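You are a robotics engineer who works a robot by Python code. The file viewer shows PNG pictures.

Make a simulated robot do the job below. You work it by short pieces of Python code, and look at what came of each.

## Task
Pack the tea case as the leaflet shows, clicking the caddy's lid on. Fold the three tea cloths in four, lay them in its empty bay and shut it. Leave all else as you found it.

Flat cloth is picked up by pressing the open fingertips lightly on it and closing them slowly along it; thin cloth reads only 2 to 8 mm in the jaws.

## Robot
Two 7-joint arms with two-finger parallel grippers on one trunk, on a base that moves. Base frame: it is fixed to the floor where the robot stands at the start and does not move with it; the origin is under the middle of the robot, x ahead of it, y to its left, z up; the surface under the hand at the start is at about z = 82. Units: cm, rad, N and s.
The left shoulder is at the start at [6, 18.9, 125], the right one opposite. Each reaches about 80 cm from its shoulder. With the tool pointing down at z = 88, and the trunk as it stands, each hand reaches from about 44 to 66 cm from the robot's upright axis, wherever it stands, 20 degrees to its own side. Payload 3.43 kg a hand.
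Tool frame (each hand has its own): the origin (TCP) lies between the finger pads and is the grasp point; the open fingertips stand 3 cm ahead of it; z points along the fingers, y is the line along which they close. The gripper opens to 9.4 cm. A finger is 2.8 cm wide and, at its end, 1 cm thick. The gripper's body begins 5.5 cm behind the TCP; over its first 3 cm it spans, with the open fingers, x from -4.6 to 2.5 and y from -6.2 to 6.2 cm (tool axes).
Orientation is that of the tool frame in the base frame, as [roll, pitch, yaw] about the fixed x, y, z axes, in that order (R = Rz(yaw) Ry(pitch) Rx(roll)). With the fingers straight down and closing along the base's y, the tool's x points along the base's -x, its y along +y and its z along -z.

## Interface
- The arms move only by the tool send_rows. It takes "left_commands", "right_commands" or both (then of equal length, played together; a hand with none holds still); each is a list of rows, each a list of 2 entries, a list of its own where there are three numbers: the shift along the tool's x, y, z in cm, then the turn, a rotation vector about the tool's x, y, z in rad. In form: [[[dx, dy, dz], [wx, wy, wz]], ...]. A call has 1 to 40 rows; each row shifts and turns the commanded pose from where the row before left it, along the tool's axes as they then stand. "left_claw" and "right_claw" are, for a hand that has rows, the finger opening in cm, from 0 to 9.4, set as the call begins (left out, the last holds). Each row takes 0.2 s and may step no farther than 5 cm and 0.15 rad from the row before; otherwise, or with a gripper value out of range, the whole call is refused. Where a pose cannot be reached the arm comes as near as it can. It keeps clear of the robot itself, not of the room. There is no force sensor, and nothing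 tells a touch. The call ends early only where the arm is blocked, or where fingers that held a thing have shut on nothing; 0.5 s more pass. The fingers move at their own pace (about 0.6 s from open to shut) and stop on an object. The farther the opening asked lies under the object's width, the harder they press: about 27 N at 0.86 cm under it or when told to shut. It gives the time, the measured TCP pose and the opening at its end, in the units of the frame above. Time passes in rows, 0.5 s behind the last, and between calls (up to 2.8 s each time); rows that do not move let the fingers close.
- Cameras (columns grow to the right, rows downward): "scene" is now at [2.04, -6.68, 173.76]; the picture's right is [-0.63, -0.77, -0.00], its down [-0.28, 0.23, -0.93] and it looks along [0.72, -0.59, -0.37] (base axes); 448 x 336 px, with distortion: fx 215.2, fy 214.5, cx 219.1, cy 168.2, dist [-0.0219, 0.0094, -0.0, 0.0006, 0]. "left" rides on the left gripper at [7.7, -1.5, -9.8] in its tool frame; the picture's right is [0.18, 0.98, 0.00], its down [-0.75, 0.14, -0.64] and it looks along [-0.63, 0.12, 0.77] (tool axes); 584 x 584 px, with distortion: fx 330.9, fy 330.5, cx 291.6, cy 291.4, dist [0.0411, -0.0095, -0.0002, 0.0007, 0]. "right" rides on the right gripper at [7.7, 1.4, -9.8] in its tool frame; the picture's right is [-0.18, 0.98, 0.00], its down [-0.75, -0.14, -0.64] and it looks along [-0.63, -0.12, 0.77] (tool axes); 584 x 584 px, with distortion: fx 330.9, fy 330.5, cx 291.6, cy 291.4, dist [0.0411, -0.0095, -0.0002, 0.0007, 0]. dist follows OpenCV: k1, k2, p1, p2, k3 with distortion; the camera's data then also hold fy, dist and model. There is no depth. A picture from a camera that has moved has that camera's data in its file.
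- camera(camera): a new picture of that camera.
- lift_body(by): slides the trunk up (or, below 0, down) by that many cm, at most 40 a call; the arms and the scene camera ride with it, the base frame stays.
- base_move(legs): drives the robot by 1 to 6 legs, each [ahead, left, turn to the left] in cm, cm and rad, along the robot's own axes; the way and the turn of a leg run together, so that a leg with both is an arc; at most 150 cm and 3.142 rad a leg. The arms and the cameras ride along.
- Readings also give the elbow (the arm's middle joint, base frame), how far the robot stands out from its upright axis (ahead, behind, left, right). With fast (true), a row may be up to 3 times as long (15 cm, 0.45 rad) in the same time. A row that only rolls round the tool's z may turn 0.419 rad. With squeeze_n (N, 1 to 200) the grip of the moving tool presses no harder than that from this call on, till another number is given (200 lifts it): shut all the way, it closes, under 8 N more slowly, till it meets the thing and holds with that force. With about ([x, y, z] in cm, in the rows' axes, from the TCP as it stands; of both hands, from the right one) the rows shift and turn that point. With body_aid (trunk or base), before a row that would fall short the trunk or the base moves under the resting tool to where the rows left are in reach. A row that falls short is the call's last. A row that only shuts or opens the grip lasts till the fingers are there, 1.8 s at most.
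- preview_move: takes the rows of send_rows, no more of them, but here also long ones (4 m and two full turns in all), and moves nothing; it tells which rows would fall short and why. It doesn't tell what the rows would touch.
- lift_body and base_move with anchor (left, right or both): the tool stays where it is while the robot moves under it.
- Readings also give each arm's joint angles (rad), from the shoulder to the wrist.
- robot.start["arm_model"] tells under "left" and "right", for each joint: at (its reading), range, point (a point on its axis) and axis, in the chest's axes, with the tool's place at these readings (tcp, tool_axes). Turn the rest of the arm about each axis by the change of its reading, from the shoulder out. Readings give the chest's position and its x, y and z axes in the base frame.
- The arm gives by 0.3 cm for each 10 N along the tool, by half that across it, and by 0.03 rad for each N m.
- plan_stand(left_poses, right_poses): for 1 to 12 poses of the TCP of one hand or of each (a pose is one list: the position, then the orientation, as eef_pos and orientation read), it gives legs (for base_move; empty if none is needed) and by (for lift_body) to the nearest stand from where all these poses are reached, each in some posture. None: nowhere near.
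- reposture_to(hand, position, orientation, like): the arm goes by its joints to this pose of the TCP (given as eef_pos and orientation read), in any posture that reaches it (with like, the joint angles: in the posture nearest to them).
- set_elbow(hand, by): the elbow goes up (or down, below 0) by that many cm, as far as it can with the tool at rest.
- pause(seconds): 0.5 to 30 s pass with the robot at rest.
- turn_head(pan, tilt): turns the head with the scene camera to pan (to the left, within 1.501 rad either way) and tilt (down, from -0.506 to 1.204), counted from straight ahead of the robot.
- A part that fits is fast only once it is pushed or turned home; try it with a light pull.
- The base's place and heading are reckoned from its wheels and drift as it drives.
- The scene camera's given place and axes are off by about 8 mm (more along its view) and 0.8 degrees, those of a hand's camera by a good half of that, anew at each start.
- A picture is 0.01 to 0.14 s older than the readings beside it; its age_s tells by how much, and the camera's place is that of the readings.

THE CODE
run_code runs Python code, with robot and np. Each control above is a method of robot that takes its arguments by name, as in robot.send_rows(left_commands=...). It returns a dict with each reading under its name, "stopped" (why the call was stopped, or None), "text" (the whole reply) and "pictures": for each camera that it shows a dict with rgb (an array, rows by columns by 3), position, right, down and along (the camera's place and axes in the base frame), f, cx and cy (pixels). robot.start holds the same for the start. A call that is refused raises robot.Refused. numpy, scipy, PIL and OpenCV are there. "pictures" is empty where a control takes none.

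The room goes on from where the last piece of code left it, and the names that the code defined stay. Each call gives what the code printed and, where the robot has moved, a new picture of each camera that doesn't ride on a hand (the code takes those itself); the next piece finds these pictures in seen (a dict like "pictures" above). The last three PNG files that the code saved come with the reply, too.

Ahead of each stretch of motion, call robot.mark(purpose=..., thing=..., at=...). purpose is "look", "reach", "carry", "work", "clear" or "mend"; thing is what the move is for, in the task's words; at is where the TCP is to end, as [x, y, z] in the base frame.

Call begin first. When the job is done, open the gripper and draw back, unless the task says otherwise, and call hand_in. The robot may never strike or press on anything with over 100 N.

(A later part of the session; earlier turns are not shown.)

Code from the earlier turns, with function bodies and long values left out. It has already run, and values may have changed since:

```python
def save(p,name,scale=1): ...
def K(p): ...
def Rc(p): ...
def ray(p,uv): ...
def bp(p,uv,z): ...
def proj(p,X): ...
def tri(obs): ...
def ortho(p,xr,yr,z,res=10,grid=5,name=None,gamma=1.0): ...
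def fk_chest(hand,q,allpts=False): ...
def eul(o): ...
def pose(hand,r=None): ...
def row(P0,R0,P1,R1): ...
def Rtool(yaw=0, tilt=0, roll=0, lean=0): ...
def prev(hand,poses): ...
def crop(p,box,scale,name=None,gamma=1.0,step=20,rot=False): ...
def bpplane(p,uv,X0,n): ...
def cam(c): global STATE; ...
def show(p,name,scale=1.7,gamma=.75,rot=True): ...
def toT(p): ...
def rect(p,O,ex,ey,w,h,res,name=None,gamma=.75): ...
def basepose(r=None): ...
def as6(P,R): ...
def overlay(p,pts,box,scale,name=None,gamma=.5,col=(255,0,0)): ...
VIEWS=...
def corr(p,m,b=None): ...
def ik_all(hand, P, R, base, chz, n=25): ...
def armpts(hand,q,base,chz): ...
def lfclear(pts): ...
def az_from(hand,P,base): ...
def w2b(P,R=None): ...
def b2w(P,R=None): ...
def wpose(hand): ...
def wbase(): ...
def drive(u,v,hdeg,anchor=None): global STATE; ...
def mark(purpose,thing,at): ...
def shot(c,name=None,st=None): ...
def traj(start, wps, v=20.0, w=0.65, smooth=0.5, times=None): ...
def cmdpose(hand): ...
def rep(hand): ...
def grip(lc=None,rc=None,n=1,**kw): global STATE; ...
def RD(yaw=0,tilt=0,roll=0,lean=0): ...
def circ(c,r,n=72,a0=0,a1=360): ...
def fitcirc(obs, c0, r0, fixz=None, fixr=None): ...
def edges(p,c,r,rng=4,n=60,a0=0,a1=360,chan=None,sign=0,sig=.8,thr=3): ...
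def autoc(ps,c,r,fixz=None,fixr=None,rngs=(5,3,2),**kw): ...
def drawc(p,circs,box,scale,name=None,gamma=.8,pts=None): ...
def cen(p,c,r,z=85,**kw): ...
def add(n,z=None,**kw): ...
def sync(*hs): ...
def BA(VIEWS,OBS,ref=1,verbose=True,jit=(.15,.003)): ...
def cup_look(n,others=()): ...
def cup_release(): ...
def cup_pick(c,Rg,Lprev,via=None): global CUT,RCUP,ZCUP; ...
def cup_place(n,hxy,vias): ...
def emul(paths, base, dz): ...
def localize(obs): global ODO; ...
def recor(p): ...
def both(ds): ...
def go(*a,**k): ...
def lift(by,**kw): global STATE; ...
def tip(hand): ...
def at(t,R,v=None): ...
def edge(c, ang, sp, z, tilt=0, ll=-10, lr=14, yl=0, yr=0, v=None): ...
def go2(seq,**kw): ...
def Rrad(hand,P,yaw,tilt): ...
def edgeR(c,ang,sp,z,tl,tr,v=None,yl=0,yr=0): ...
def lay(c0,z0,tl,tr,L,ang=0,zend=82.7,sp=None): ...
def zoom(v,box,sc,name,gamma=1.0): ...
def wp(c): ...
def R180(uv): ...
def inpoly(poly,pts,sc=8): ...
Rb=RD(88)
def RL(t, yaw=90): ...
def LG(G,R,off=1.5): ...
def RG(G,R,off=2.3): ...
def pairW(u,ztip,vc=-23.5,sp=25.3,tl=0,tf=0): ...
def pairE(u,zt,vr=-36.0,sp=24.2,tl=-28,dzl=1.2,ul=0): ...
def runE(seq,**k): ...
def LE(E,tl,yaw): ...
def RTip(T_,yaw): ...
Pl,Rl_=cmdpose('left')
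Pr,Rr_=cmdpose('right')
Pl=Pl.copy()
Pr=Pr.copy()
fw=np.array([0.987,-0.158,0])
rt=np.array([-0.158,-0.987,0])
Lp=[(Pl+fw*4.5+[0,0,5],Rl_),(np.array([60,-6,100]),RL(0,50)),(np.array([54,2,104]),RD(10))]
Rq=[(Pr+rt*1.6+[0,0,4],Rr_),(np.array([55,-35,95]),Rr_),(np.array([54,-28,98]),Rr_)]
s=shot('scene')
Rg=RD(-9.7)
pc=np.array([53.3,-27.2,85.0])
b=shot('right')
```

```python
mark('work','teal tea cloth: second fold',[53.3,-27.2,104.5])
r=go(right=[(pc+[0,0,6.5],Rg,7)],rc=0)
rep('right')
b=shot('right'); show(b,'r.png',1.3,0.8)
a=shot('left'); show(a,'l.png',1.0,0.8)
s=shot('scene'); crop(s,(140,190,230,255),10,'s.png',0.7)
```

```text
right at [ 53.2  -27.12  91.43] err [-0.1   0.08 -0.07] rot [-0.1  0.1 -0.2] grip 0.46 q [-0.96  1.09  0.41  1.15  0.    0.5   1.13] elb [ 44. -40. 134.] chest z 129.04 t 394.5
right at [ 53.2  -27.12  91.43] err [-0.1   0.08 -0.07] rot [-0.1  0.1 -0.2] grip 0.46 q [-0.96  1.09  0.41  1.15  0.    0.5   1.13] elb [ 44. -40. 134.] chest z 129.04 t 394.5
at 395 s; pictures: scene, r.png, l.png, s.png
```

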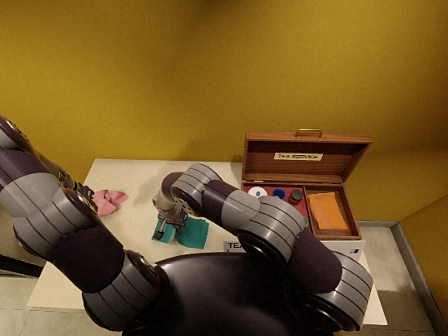

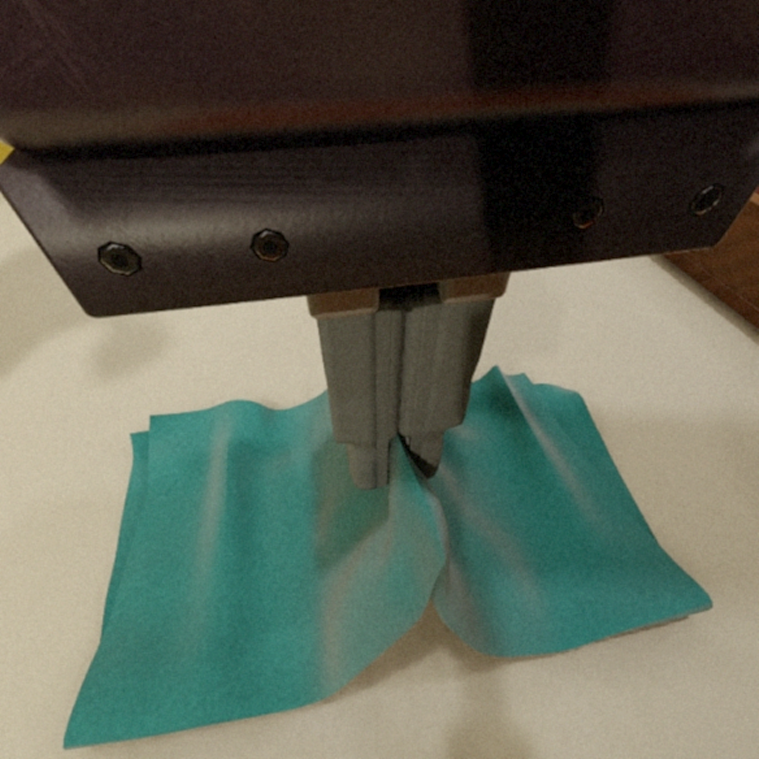

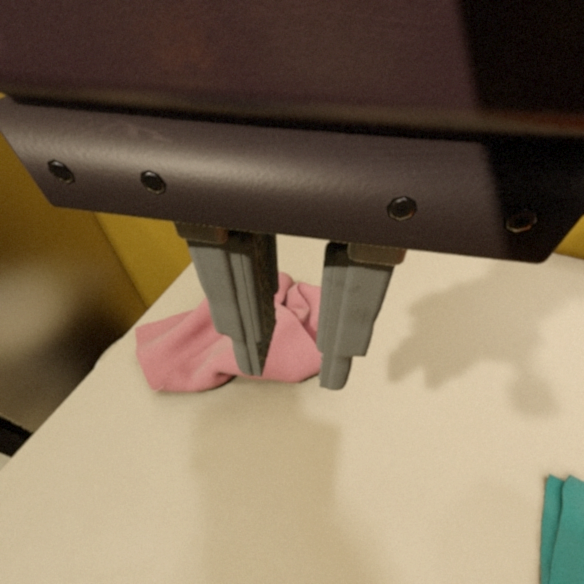

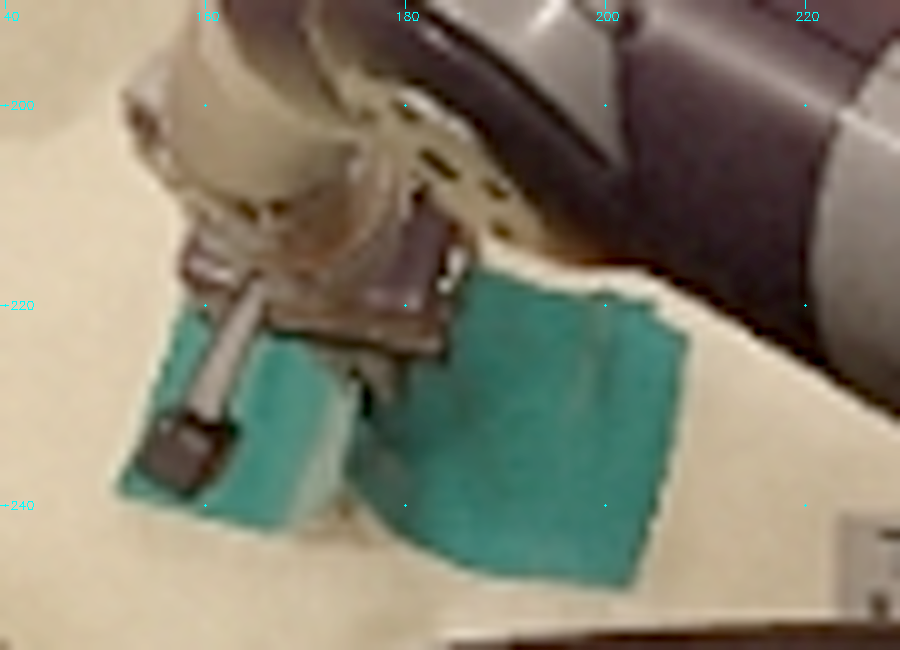

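```python
mark('carry','teal tea cloth: lift it folded in four',[55,-40,111])
r=go(right=[(np.array([53.3,-27.2,104.5]),Rg,9),(np.array([54.5,-31,109.5]),RD(10),9),(np.array([55,-42,111]),RD(50),9)],w=0.5)
rep('right')
b=shot('right'); show(b,'r.png',1.3,0.8)
s=shot('scene'); crop(s,(180,170,260,250),10,'s.png',0.7)
```

```text
right at [ 54.88 -41.92 110.91] err [-0.12  0.08 -0.09] rot [-0.1 -0.1  0.1] grip 0.46 q [-0.69  0.32  0.49  1.77 -0.    0.56 -0.18] elb [ 41. -53. 153.] chest z 129.02 t 399.0
right at [ 54.88 -41.92 110.91] err [-0.12  0.08 -0.09] rot [-0.1 -0.1  0.1] grip 0.46 q [-0.69  0.32  0.49  1.77 -0.    0.56 -0.18] elb [ 41. -53. 153.] chest z 129.02 t 399.0
at 399 s; pictures: scene, r.png, s.png
```

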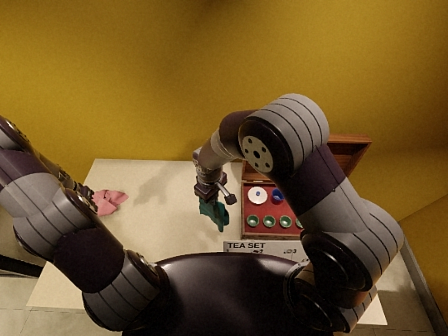

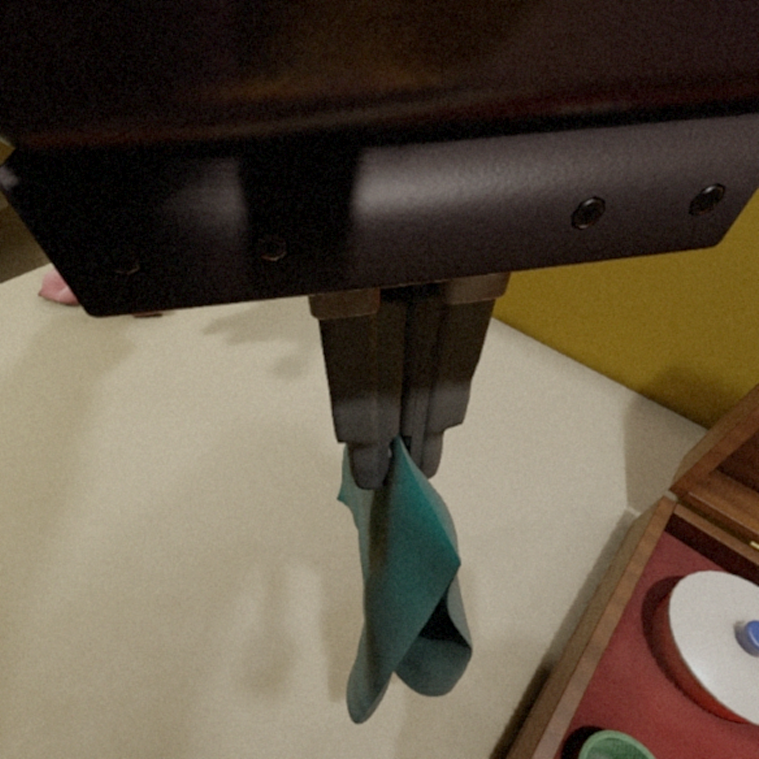

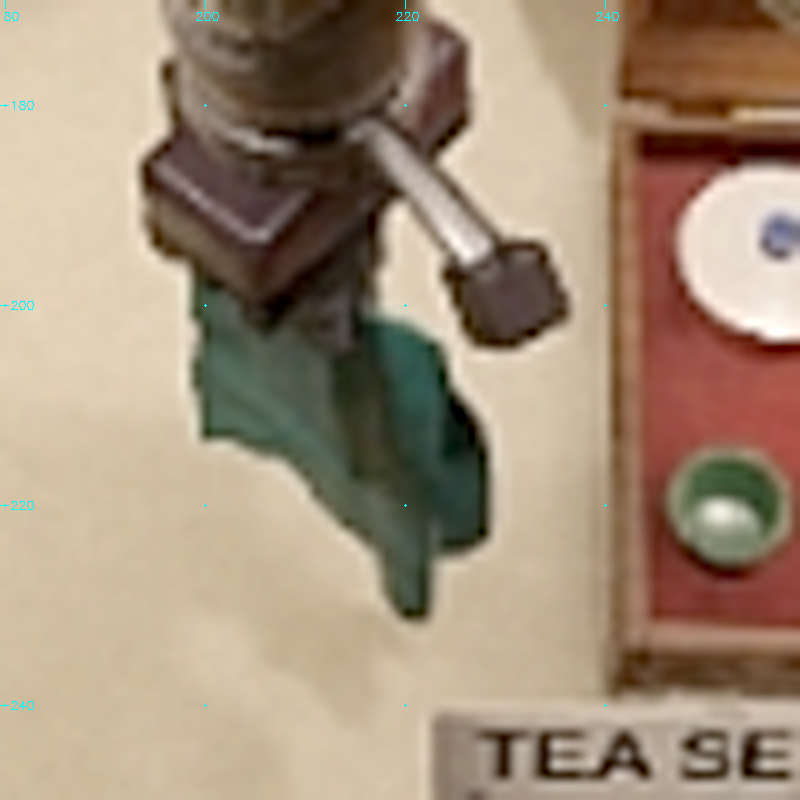

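```python
Pc=[(np.array([55,-60,111.5]),RD(80),11),(np.array([54.5,-78,111]),Rb,11),(np.array([51.5,-90.3,109]),Rb,9),(np.array([50.2,-90.8,104.5]),Rb,6),(np.array([50.2,-90.6,102]),Rb,5)]
mark('carry','teal tea cloth: into the empty bay',Pc[-1][0])
r=go(right=Pc,w=0.5)
rep('right')
b=shot('right'); show(b,'r.png',1.5,0.8)
s=shot('scene'); crop(s,(290,180,370,260),10,'s.png',0.7)
```

```text
right at [ 50.04 -90.5  102.  ] err [-0.16  0.1   0.  ] rot [-0.1 -0.1 -0.2] grip 0.44 q [ 0.83  0.47  0.62  1.74  0.    0.3  -2.37] elb [ 42. -82. 147.] chest z 129.04 t 406.9
right at [ 50.04 -90.5  102.  ] err [-0.16  0.1   0.  ] rot [-0.1 -0.1 -0.2] grip 0.44 q [ 0.83  0.47  0.62  1.74  0.    0.3  -2.37] elb [ 42. -82. 147.] chest z 129.04 t 406.9
at 407 s; pictures: scene, r.png, s.png
```

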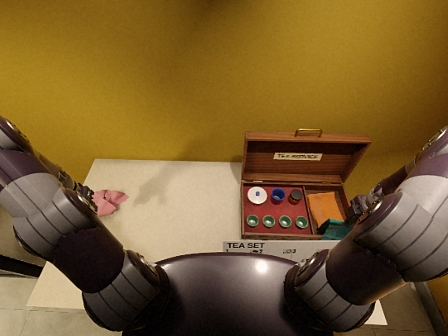

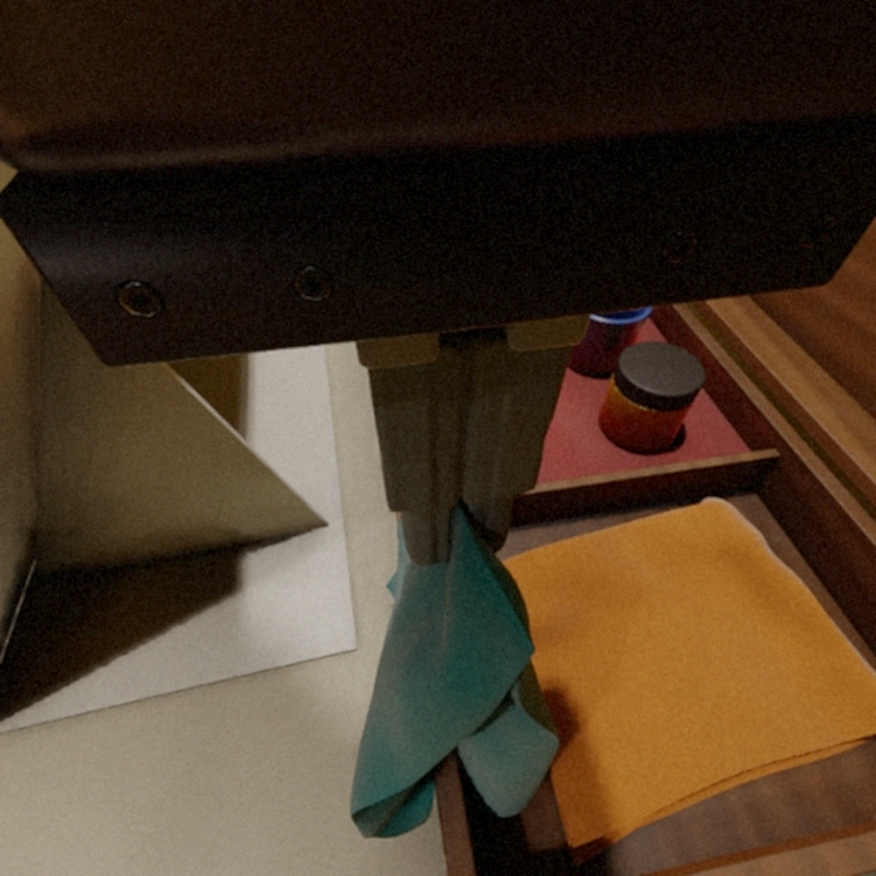

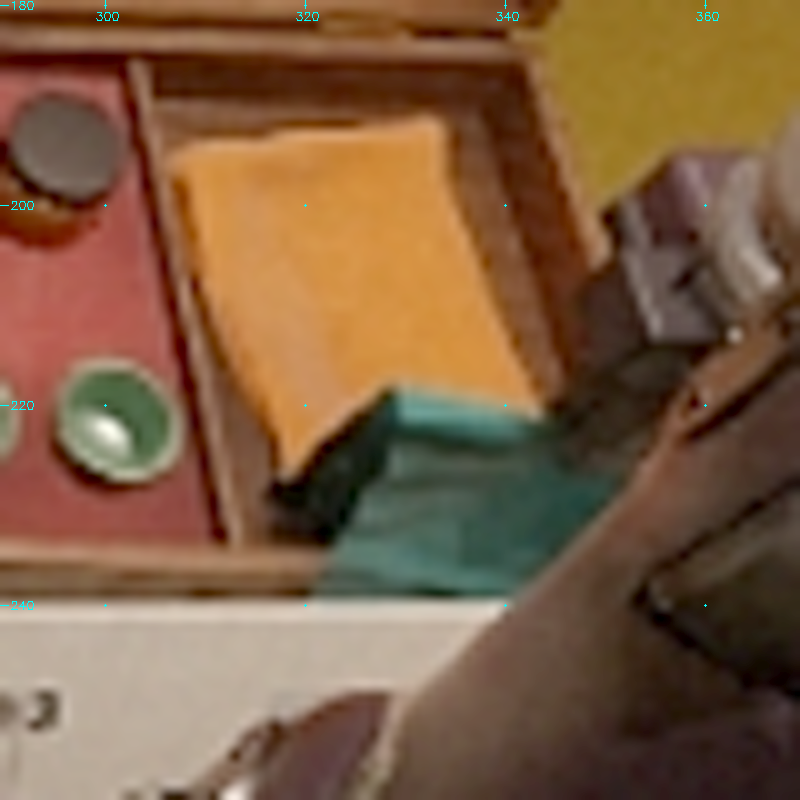

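```python
P3=[(np.array(p),Rb) for p in ([50.4,-90.6,100.8],[53.5,-90.7,99.6],[58.5,-91,97.3],[63.5,-91.2,93.6],[67,-91.4,90],[68.8,-91.5,88.1])]
mark('carry','teal tea cloth: lay it in the bay',P3[-1][0])
r=go(right=P3,v=7)
rep('right')
b=shot('right'); show(b,'r.png',1.5,0.7)
s=shot('scene'); crop(s,(290,170,370,250),10,'s.png',0.7)
```

```text
right at [ 68.66 -91.44  88.13] err [-0.14  0.06  0.03] rot [ 0.1 -0.1 -0.2] grip 0.46 q [ 0.56  1.3   0.32  0.91  0.    0.61 -2.1 ] elb [ 53. -82. 129.] chest z 129.01 t 411.6
right at [ 68.66 -91.44  88.13] err [-0.14  0.06  0.03] rot [ 0.1 -0.1 -0.2] grip 0.46 q [ 0.56  1.3   0.32  0.91  0.    0.61 -2.1 ] elb [ 53. -82. 129.] chest z 129.01 t 411.6
at 412 s; pictures: scene, r.png, s.png
```

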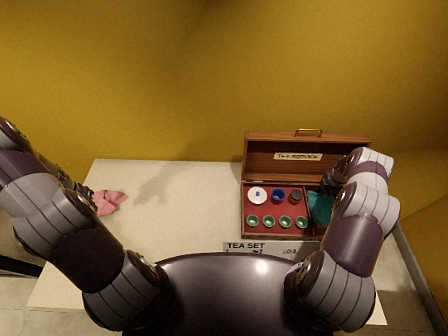

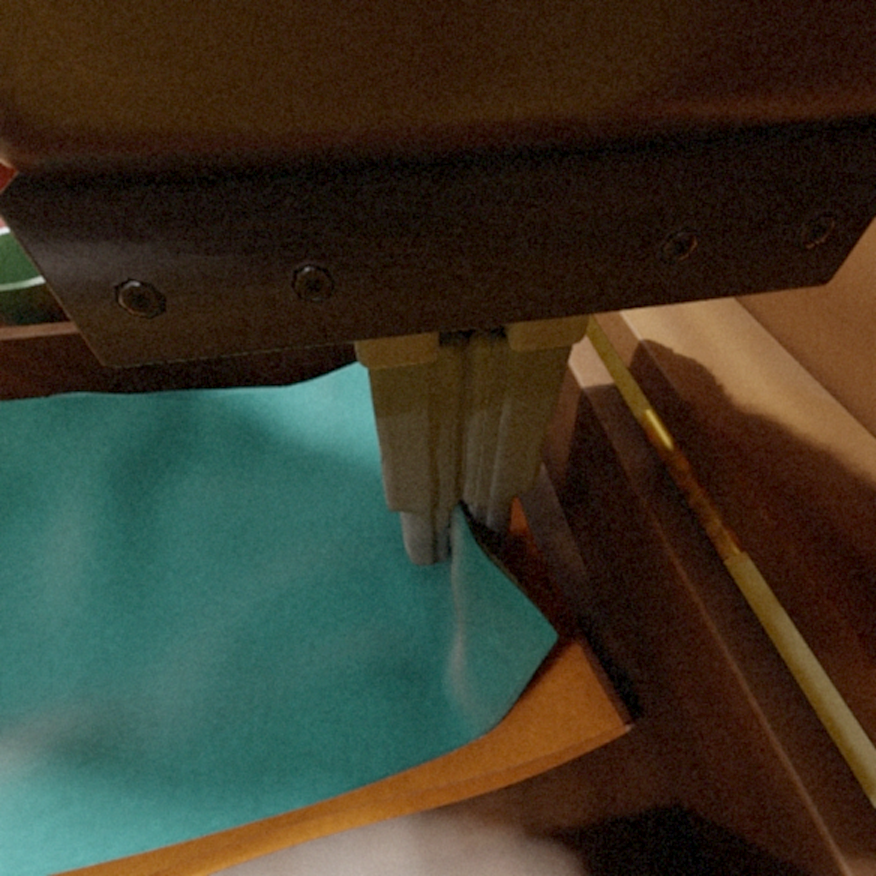

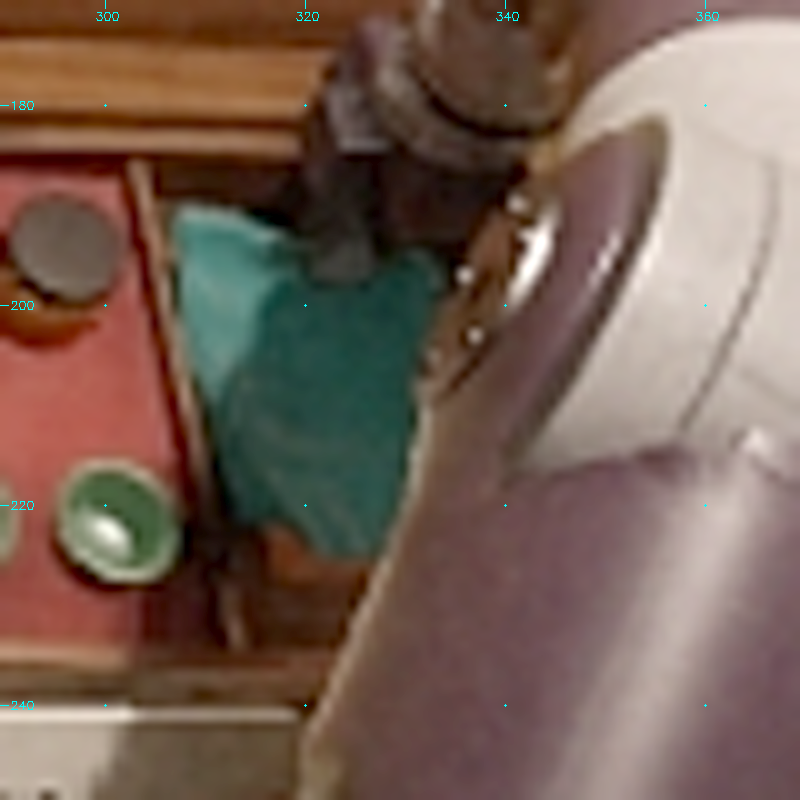

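```python
mark('clear','teal tea cloth: let go',[63,-89,100])
grip(rc=2.2,squeeze_n=20)
r=go(right=[(np.array([69.3,-91.4,89.5]),Rb,5),(np.array([69,-91.2,92.5]),Rb,7),(np.array([62,-88,101]),Rb,12)])
rep('right')
b=shot('right'); show(b,'r.png',1.5,0.7)
ortho(b,(46,78),(-104,-78),85,res=28,grid=2,name='o.png',gamma=0.7)
s=shot('scene'); crop(s,(290,170,370,250),10,'s.png',0.7)
```

```text
right at [ 68.68 -91.44  88.08] err [-0.12  0.06 -0.02] rot [-0.  -0.1 -0.2] grip 2.16 q [ 0.56  1.31  0.32  0.9   0.    0.61 -2.1 ] elb [ 53. -82. 129.] chest z 129.01 t 412.2
right at [ 61.86 -87.92 100.99] err [-0.14  0.08 -0.01] rot [-0.  -0.1 -0.1] grip 2.16 q [ 0.58  0.68  0.52  1.46  0.    0.48 -2.12] elb [ 49. -79. 144.] chest z 129.01 t 414.9
right at [ 61.86 -87.92 100.99] err [-0.14  0.08 -0.01] rot [-0.  -0.1 -0.1] grip 2.16 q [ 0.58  0.68  0.52  1.46  0.    0.48 -2.12] elb [ 49. -79. 144.] chest z 129.01 t 414.9
at 415 s; pictures: scene, r.png, o.png, s.png
```

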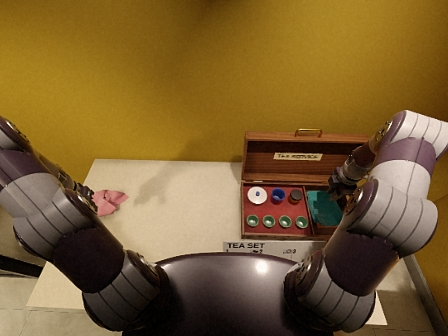

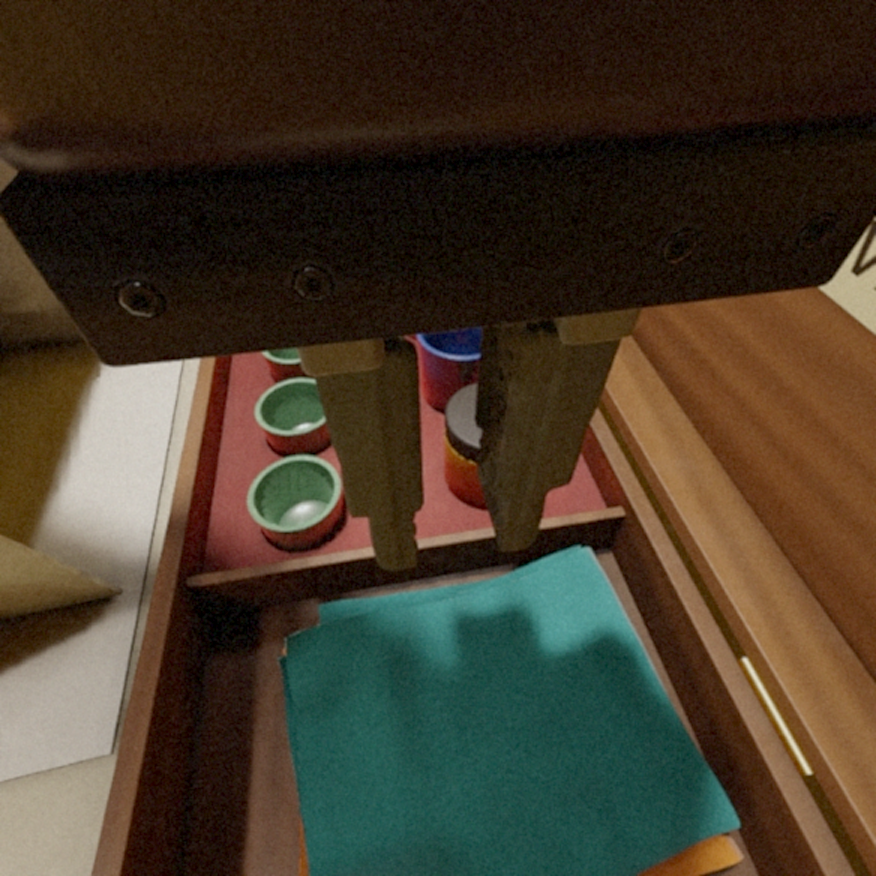

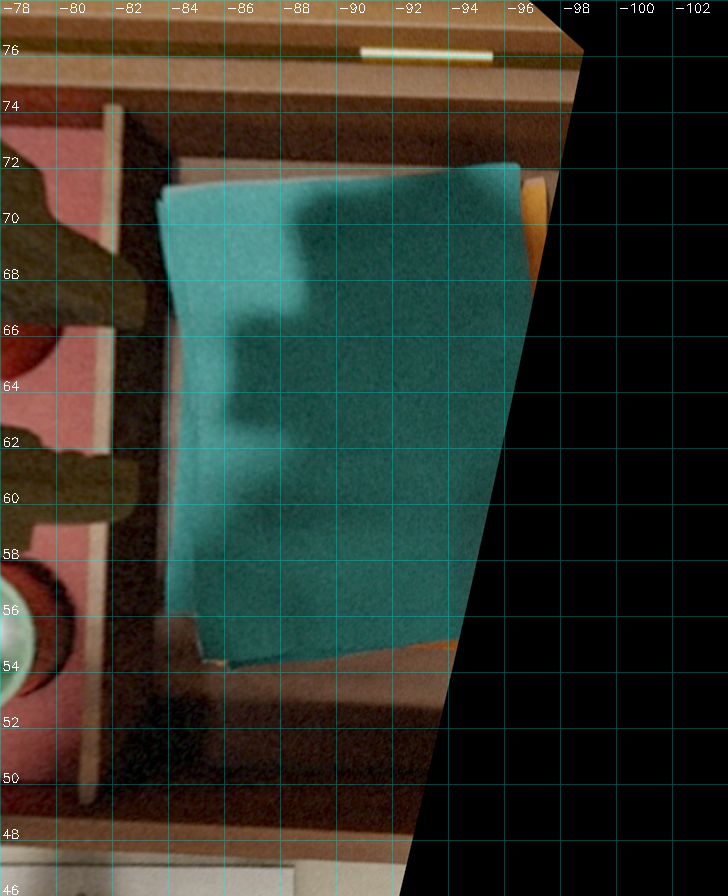

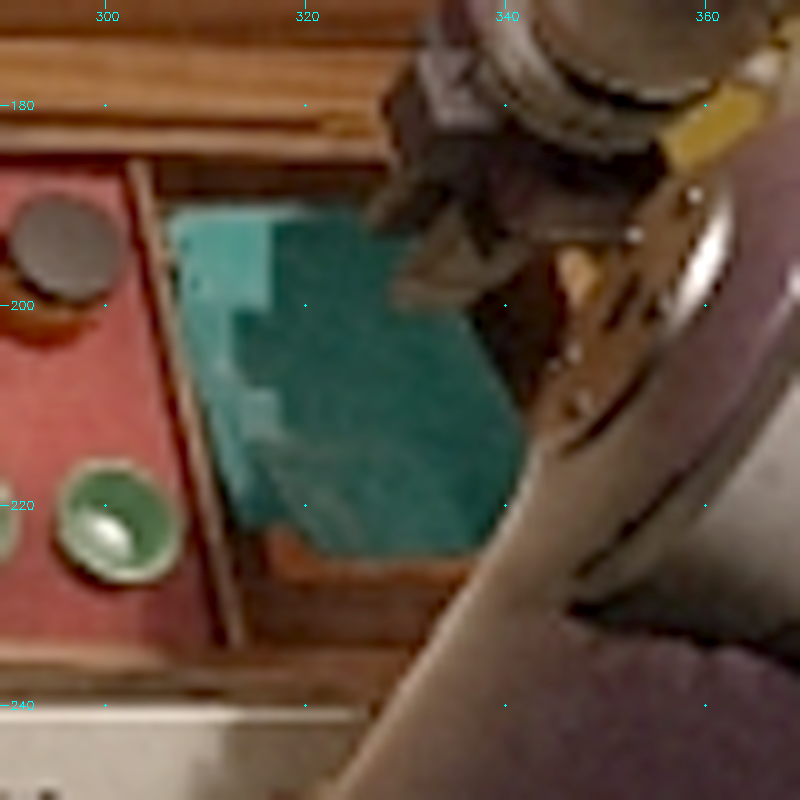

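```python
a=shot('left'); s=shot('scene')
zoom(a,(110,240,400,420),4,'l.png',0.9)
ortho(s,(48,82),(-10,30),83,res=22,grid=2,name='s.png',gamma=1.0)
print(type(VIEWS), len(VIEWS), list(VIEWS)[-10:] if isinstance(VIEWS,dict) else '')
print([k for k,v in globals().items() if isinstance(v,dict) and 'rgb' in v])
```

```text
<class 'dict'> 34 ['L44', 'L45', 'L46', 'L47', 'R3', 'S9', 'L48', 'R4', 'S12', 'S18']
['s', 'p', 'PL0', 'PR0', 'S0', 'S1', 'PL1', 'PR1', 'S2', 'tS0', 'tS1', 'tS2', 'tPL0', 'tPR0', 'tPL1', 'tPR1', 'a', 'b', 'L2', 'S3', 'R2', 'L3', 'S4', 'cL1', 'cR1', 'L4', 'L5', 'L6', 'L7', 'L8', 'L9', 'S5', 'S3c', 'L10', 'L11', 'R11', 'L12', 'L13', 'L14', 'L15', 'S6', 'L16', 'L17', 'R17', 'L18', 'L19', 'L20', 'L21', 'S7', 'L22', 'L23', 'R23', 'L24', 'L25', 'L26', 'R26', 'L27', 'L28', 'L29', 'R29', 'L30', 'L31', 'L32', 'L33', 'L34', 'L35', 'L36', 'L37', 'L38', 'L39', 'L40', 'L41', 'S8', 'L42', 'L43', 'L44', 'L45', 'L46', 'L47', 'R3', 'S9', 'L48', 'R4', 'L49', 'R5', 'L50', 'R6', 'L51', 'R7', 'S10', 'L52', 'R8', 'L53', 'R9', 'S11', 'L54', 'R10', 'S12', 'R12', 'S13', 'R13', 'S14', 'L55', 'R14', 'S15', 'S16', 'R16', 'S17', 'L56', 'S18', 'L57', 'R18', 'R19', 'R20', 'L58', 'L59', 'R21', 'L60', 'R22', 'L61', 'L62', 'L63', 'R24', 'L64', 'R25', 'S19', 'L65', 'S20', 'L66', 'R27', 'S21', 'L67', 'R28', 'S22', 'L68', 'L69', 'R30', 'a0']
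at 415 s; pictures: l.png, s.png
```

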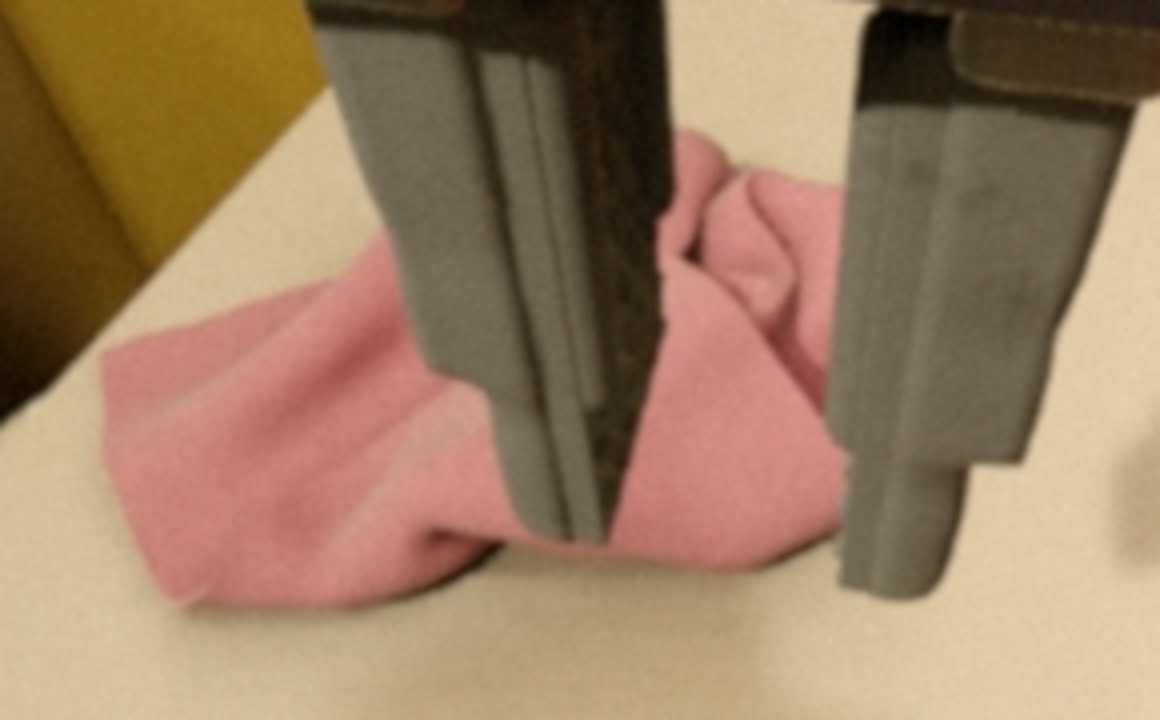

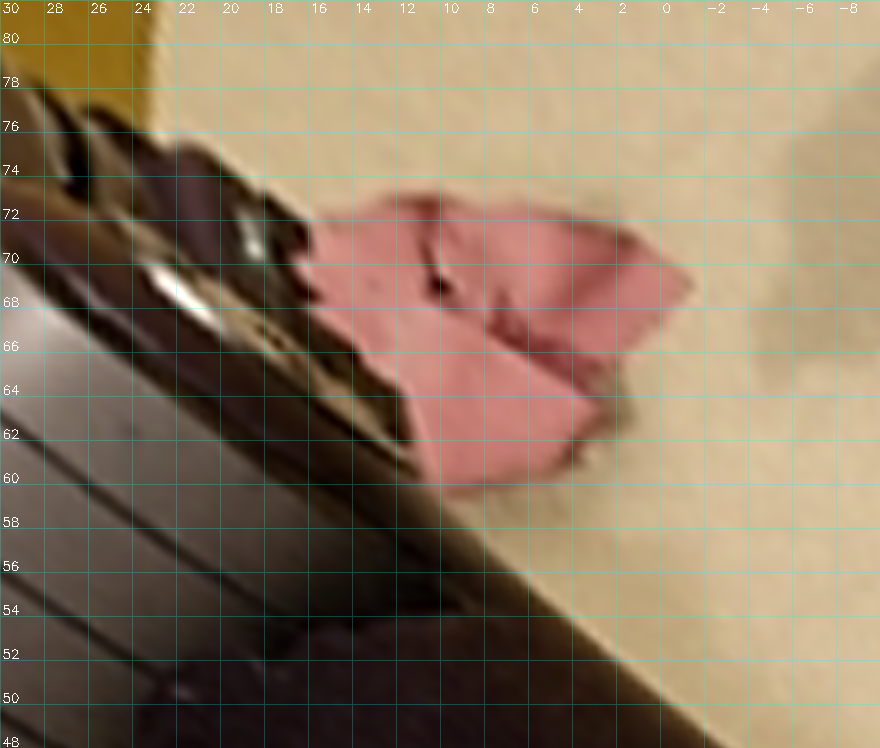

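```python
R39=RD(39)
Lp=[(np.array([61,1,101]),RD(25)),(np.array([68,0.5,96]),R39)]
Rq=[(np.array([58,-72,106]),RD(60)),(np.array([55,-50,106]),RD(20))]
print(go(left=Lp+[(np.array([68.9,1.5,85]),R39)],v=12,dry=True))
mark('reach','pink tea cloth: its free corner',Lp[-1][0])
r=go(left=Lp,right=Rq,v=18,lc=3.4,rc=3.4)
rep('left');rep('right')
a=shot('left'); PK1=a; show(a,'l.png',1.5,1.0)
ortho(a,(54,80),(-8,22),82.8,res=32,grid=2,name='o.png',gamma=1.0)
```

```text
PREVIEW 14 rows: every row is in reach
False
left at [67.91  0.5  95.92] err [-0.09 -0.   -0.08] rot [-0.3  0.  -0.1] grip 3.41 q [ 0.59  1.31 -0.17  1.39  0.    0.61  0.08] elb [ 52. -10. 137.] chest z 129.03 t 418.4
right at [ 54.84 -49.88 105.94] err [-0.16  0.12 -0.06] rot [-0.1 -0.   0.1] grip 3.37 q [-0.49  0.3   0.63  1.87 -0.    0.33  0.15] elb [ 44. -56. 151.] chest z 129.03 t 418.4
left at [67.91  0.5  95.92] err [-0.09 -0.   -0.08] rot [-0.3  0.  -0.1] grip 3.41 q [ 0.59  1.31 -0.17  1.39  0.    0.61  0.08] elb [ 52. -10. 137.] chest z 129.03 t 418.4
right at [ 54.84 -49.88 105.94] err [-0.16  0.12 -0.06] rot [-0.1 -0.   0.1] grip 3.37 q [-0.49  0.3   0.63  1.87 -0.    0.33  0.15] elb [ 44. -56. 151.] chest z 129.03 t 418.4
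at 418 s; pictures: scene, l.png, o.png
```

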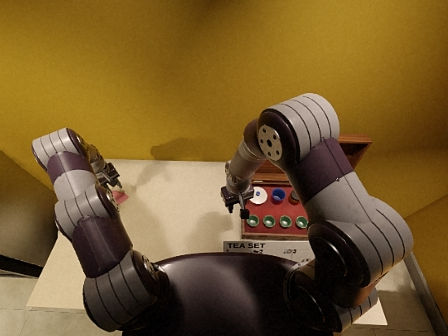

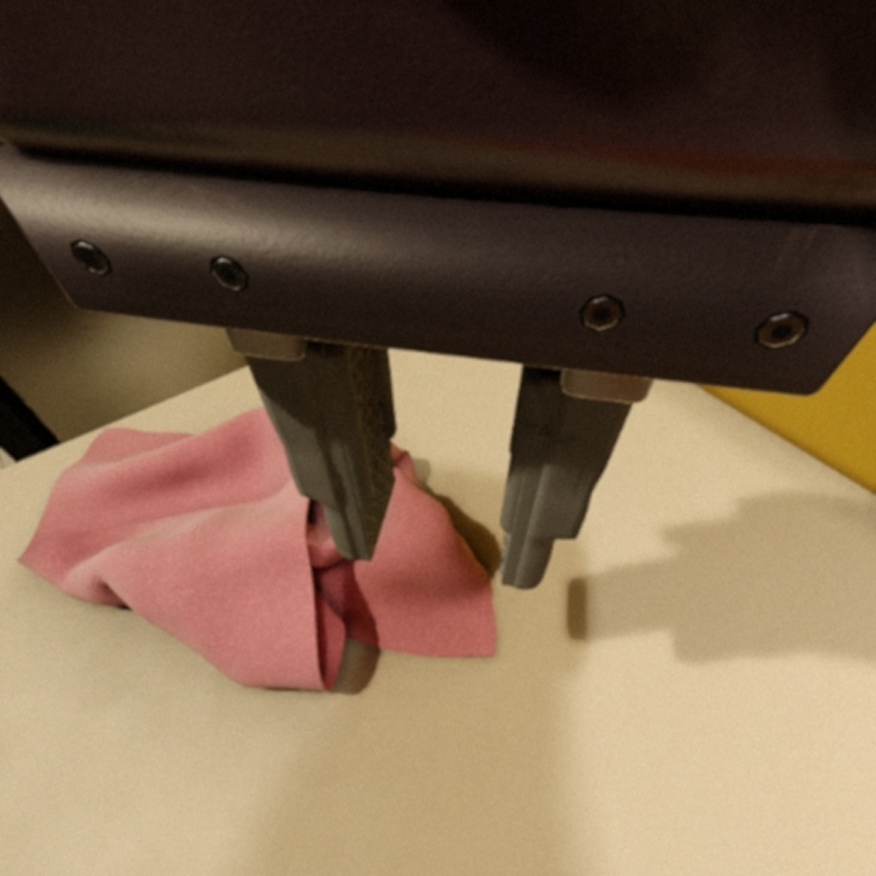

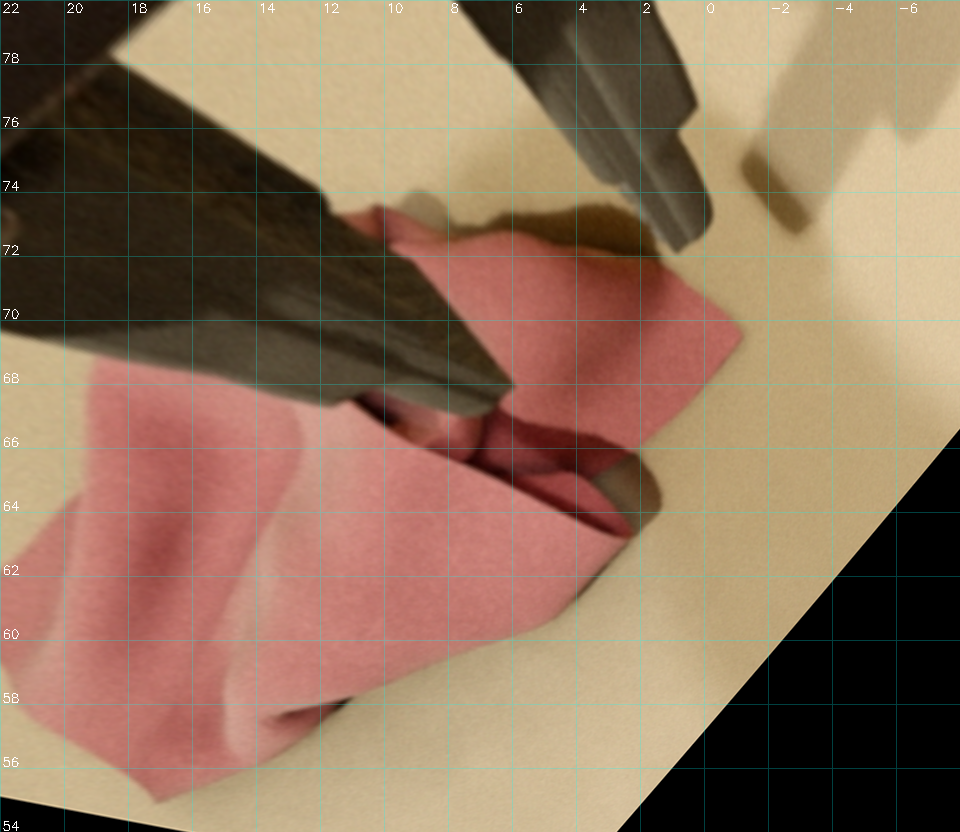

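```python
R46=RD(45)
pk=np.array([69.05,1.6,84.98])
mark('reach','pink tea cloth: pinch its corner',pk)
r=go(left=[(pk+[0,0,2.5],R46,12),(pk,R46,4)])
rep('left')
grip(lc=0,squeeze_n=7.5)
a=shot('left'); show(a,'l.png',1.2,1.0)
def tipP(T_,R_): return (np.array(T_,float)-3*R_[:,2],R_)
for zt,tl in ((123,30),(125,40)):
    Lp=[tipP((67,0,92),RD(40,5)),tipP((65,-6,108),RD(30,18)),tipP((64,-14,zt),RD(20,tl))]
    print(go(left=Lp,v=14,dry=True))
```

```text
left at [69.02  1.62 85.37] err [-0.03  0.02  0.39] rot [0.5 0.1 0. ] grip 3.41 q [ 0.6   1.67 -0.17  0.98 -0.01  0.66  0.2 ] elb [ 53.  -9. 125.] chest z 129.05 t 420.9
left at [69.02  1.62 85.37] err [-0.03  0.02  0.39] rot [0.5 0.1 0. ] grip 3.41 q [ 0.6   1.67 -0.17  0.98 -0.01  0.66  0.2 ] elb [ 53.  -9. 125.] chest z 129.05 t 420.9
left at [69.12  1.66 85.36] err [0.07 0.06 0.38] rot [ 0.6 -0.3  0.3] grip 0.26 q [ 0.6   1.67 -0.17  0.99 -0.01  0.65  0.2 ] elb [ 53.  -9. 125.] chest z 129.03 t 423.2
PREVIEW 19 rows: every row is in reach
False
PREVIEW 19 rows: every row is in reach
False
at 423 s; pictures: scene, l.png
```

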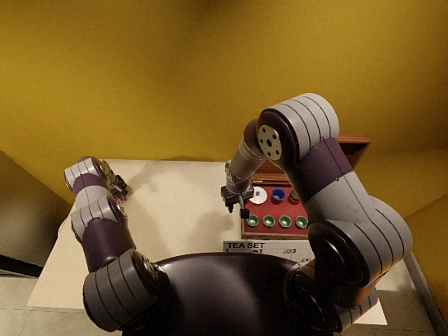

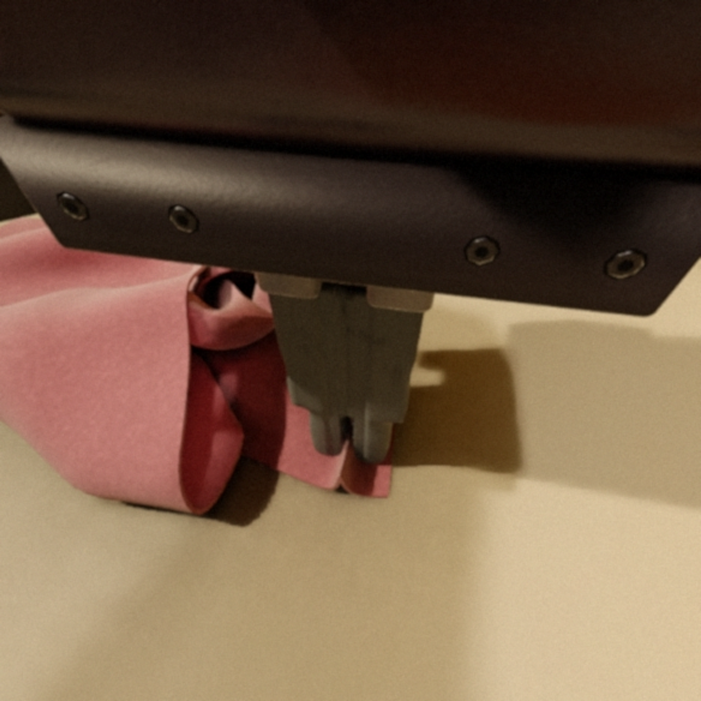

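```python
Lp=[tipP((68,-3,85),RD(42,0)),tipP((65,-12,98),RD(32,12)),tipP((63,-20,112),RD(20,24)),tipP((62,-26,124),RD(10,35))]
Rw=RD(80,28)
Rq=[(np.array([55.5,-50,106]),RD(35,6)),(np.array([56,-50,106]),RD(50,13)),(np.array([56.5,-50,106]),RD(65,20)),(np.array([57,-50,106]),Rw)]
print(go(left=Lp,right=Rq,v=14,dry=True))
mark('work','pink tea cloth: lift it by a corner so it falls open',Lp[-1][0])
r=go(left=Lp,right=Rq,v=14,lc=0,squeeze_n=25,pre=1)
rep('left');rep('right')
a=shot('left'); b=shot('right'); show(b,'r.png',1.4,0.9); show(a,'l.png',1.0,0.9)
s=shot('scene'); crop(s,(110,110,230,250),6,'s.png',0.8)
```

```text
PREVIEW 21 rows: every row is in reach
False
left at [ 60.21 -26.42 126.47] err [-0.1  -0.12  0.01] rot [-0.1 -0.  -0.1] grip 0.26 q [-0.05 -0.15  0.15  2.4  -0.7   0.19  0.87] elb [ 28. -27. 161.] chest z 129.19 t 428.1
right at [ 56.84 -50.01 105.91] err [-0.16 -0.01 -0.09] rot [-0.3 -0.2 -0.1] grip 3.37 q [-0.2  -0.16  1.4   1.44  1.06  0.52 -2.15] elb [ 40. -62. 147.] chest z 129.19 t 428.1
left at [ 60.21 -26.42 126.47] err [-0.1  -0.12  0.01] rot [-0.1 -0.  -0.1] grip 0.26 q [-0.05 -0.15  0.15  2.4  -0.7   0.19  0.87] elb [ 28. -27. 161.] chest z 129.19 t 428.1
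right at [ 56.84 -50.01 105.91] err [-0.16 -0.01 -0.09] rot [-0.3 -0.2 -0.1] grip 3.37 q [-0.2  -0.16  1.4   1.44  1.06  0.52 -2.15] elb [ 40. -62. 147.] chest z 129.19 t 428.1
at 431 s; pictures: scene, r.png, l.png, s.png
```

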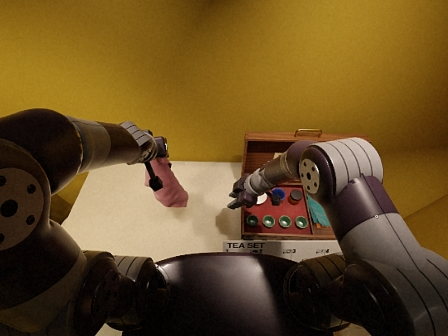

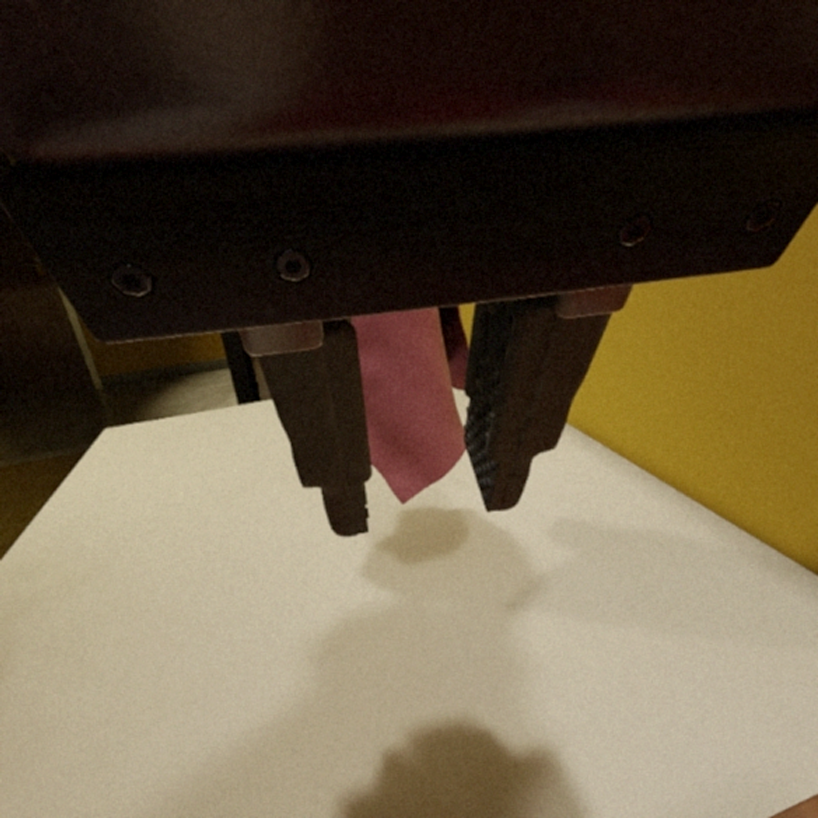

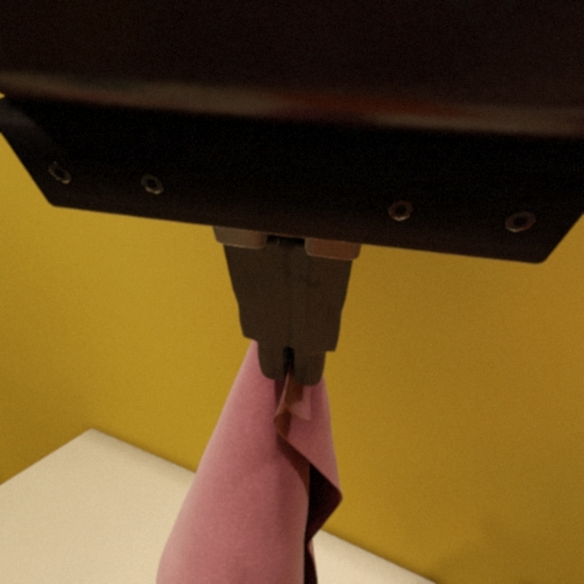

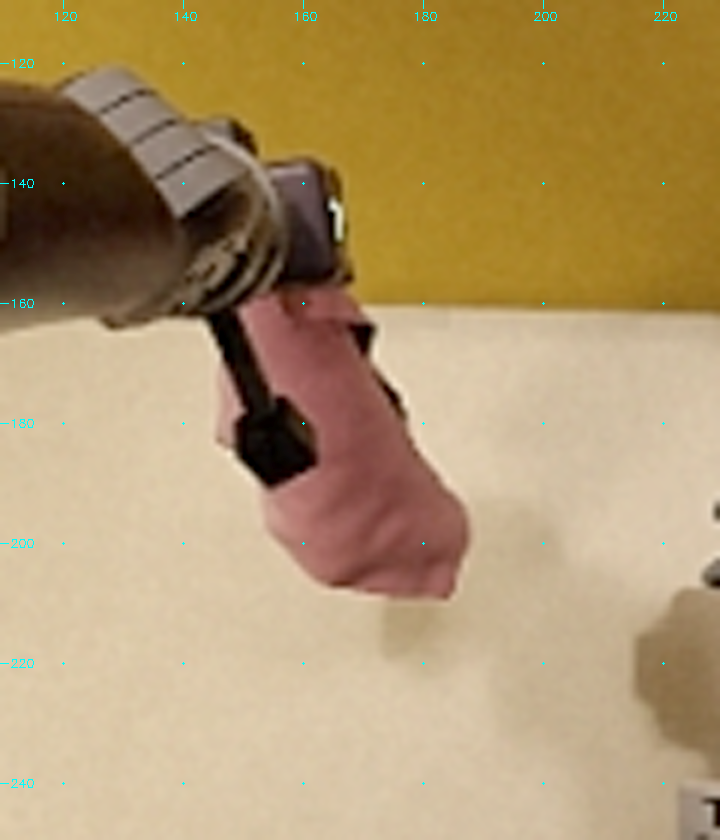

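```python
tpk=tip('left'); print(tpk)
print(tri([(s,(184.5,209)),(b,R180((403/1.4,502/1.4)))]))
zoom(b,(230,200,370,380),6,'r.png',0.6)
crop(s,(140,150,195,215),14,'s.png',0.8,step=5)
for uv in ((455,386),(466,390),(465,452)):
    uv=np.array(uv)/1.4
    for v in (-20,-23,-26,-29):
        P=bpplane(b,R180(uv),np.array([0,v,0]),np.array([0,1,0])); print(np.round(uv),np.round(P,1),'d %.1f'%np.linalg.norm(P-tpk),np.round(proj(s,P)).ravel())
for uv in ((146,183),(154,197),(163,206)):
    for z in (105,101,97,93):
        P=bp(s,uv,z); print(uv,np.round(P,1),'d %.1f'%np.linalg.norm(P-tpk),np.round((583-np.array(proj(b,P)).ravel())*1.4))
```

```text
[ 62. -26. 124.]
(array([ 61.02534792, -29.66240413,  89.19703966]), [2.1161904018564615, 7.892857808932204])
[325. 276.] [ 71.1 -20.   94.8] d 31.2 [162. 180.]
[325. 276.] [ 69.8 -23.   96. ] d 29.2 [168. 181.]
[325. 276.] [ 68.5 -26.   97.2] d 27.6 [174. 182.]
[325. 276.] [ 67.2 -29.   98.4] d 26.3 [181. 183.]
[333. 279.] [ 72.3 -20.   94.1] d 32.2 [163. 178.]
[333. 279.] [ 70.9 -23.   95.4] d 30.1 [169. 180.]
[333. 279.] [ 69.5 -26.   96.6] d 28.4 [175. 181.]
[333. 279.] [ 68.1 -29.   97.9] d 27.0 [181. 182.]
[332. 323.] [ 71.9 -20.   87. ] d 38.8 [166. 187.]
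[332. 323.] [ 70.5 -23.   88.8] d 36.3 [172. 188.]
[332. 323.] [ 69.2 -26.   90.6] d 34.2 [177. 189.]
[332. 323.] [ 67.8 -29.   92.4] d 32.3 [183. 189.]
(146, 183) [ 63.4 -17.4 105. ] d 20.9 [363. 290.]
(146, 183) [ 65.8 -15.8 101. ] d 25.5 [387. 325.]
(146, 183) [ 68.2 -14.1  97. ] d 30.2 [407. 356.]
(146, 183) [ 70.7 -12.5  93. ] d 34.9 [425. 382.]
(154, 197) [ 57.5 -21.4 105. ] d 20.0 [305. 304.]
(154, 197) [ 59.6 -20.  101. ] d 23.9 [334. 344.]
(154, 197) [ 61.7 -18.6  97. ] d 28.0 [359. 378.]
(154, 197) [ 63.8 -17.2  93. ] d 32.3 [380. 407.]
(163, 206) [ 54.1 -25.2 105. ] d 20.6 [263. 318.]
(163, 206) [ 55.9 -24.  101. ] d 23.9 [297. 363.]
(163, 206) [ 57.8 -22.8  97. ] d 27.5 [326. 400.]
(163, 206) [ 59.7 -21.6  93. ] d 31.4 [350. 432.]
at 431 s; pictures: r.png, s.png
```

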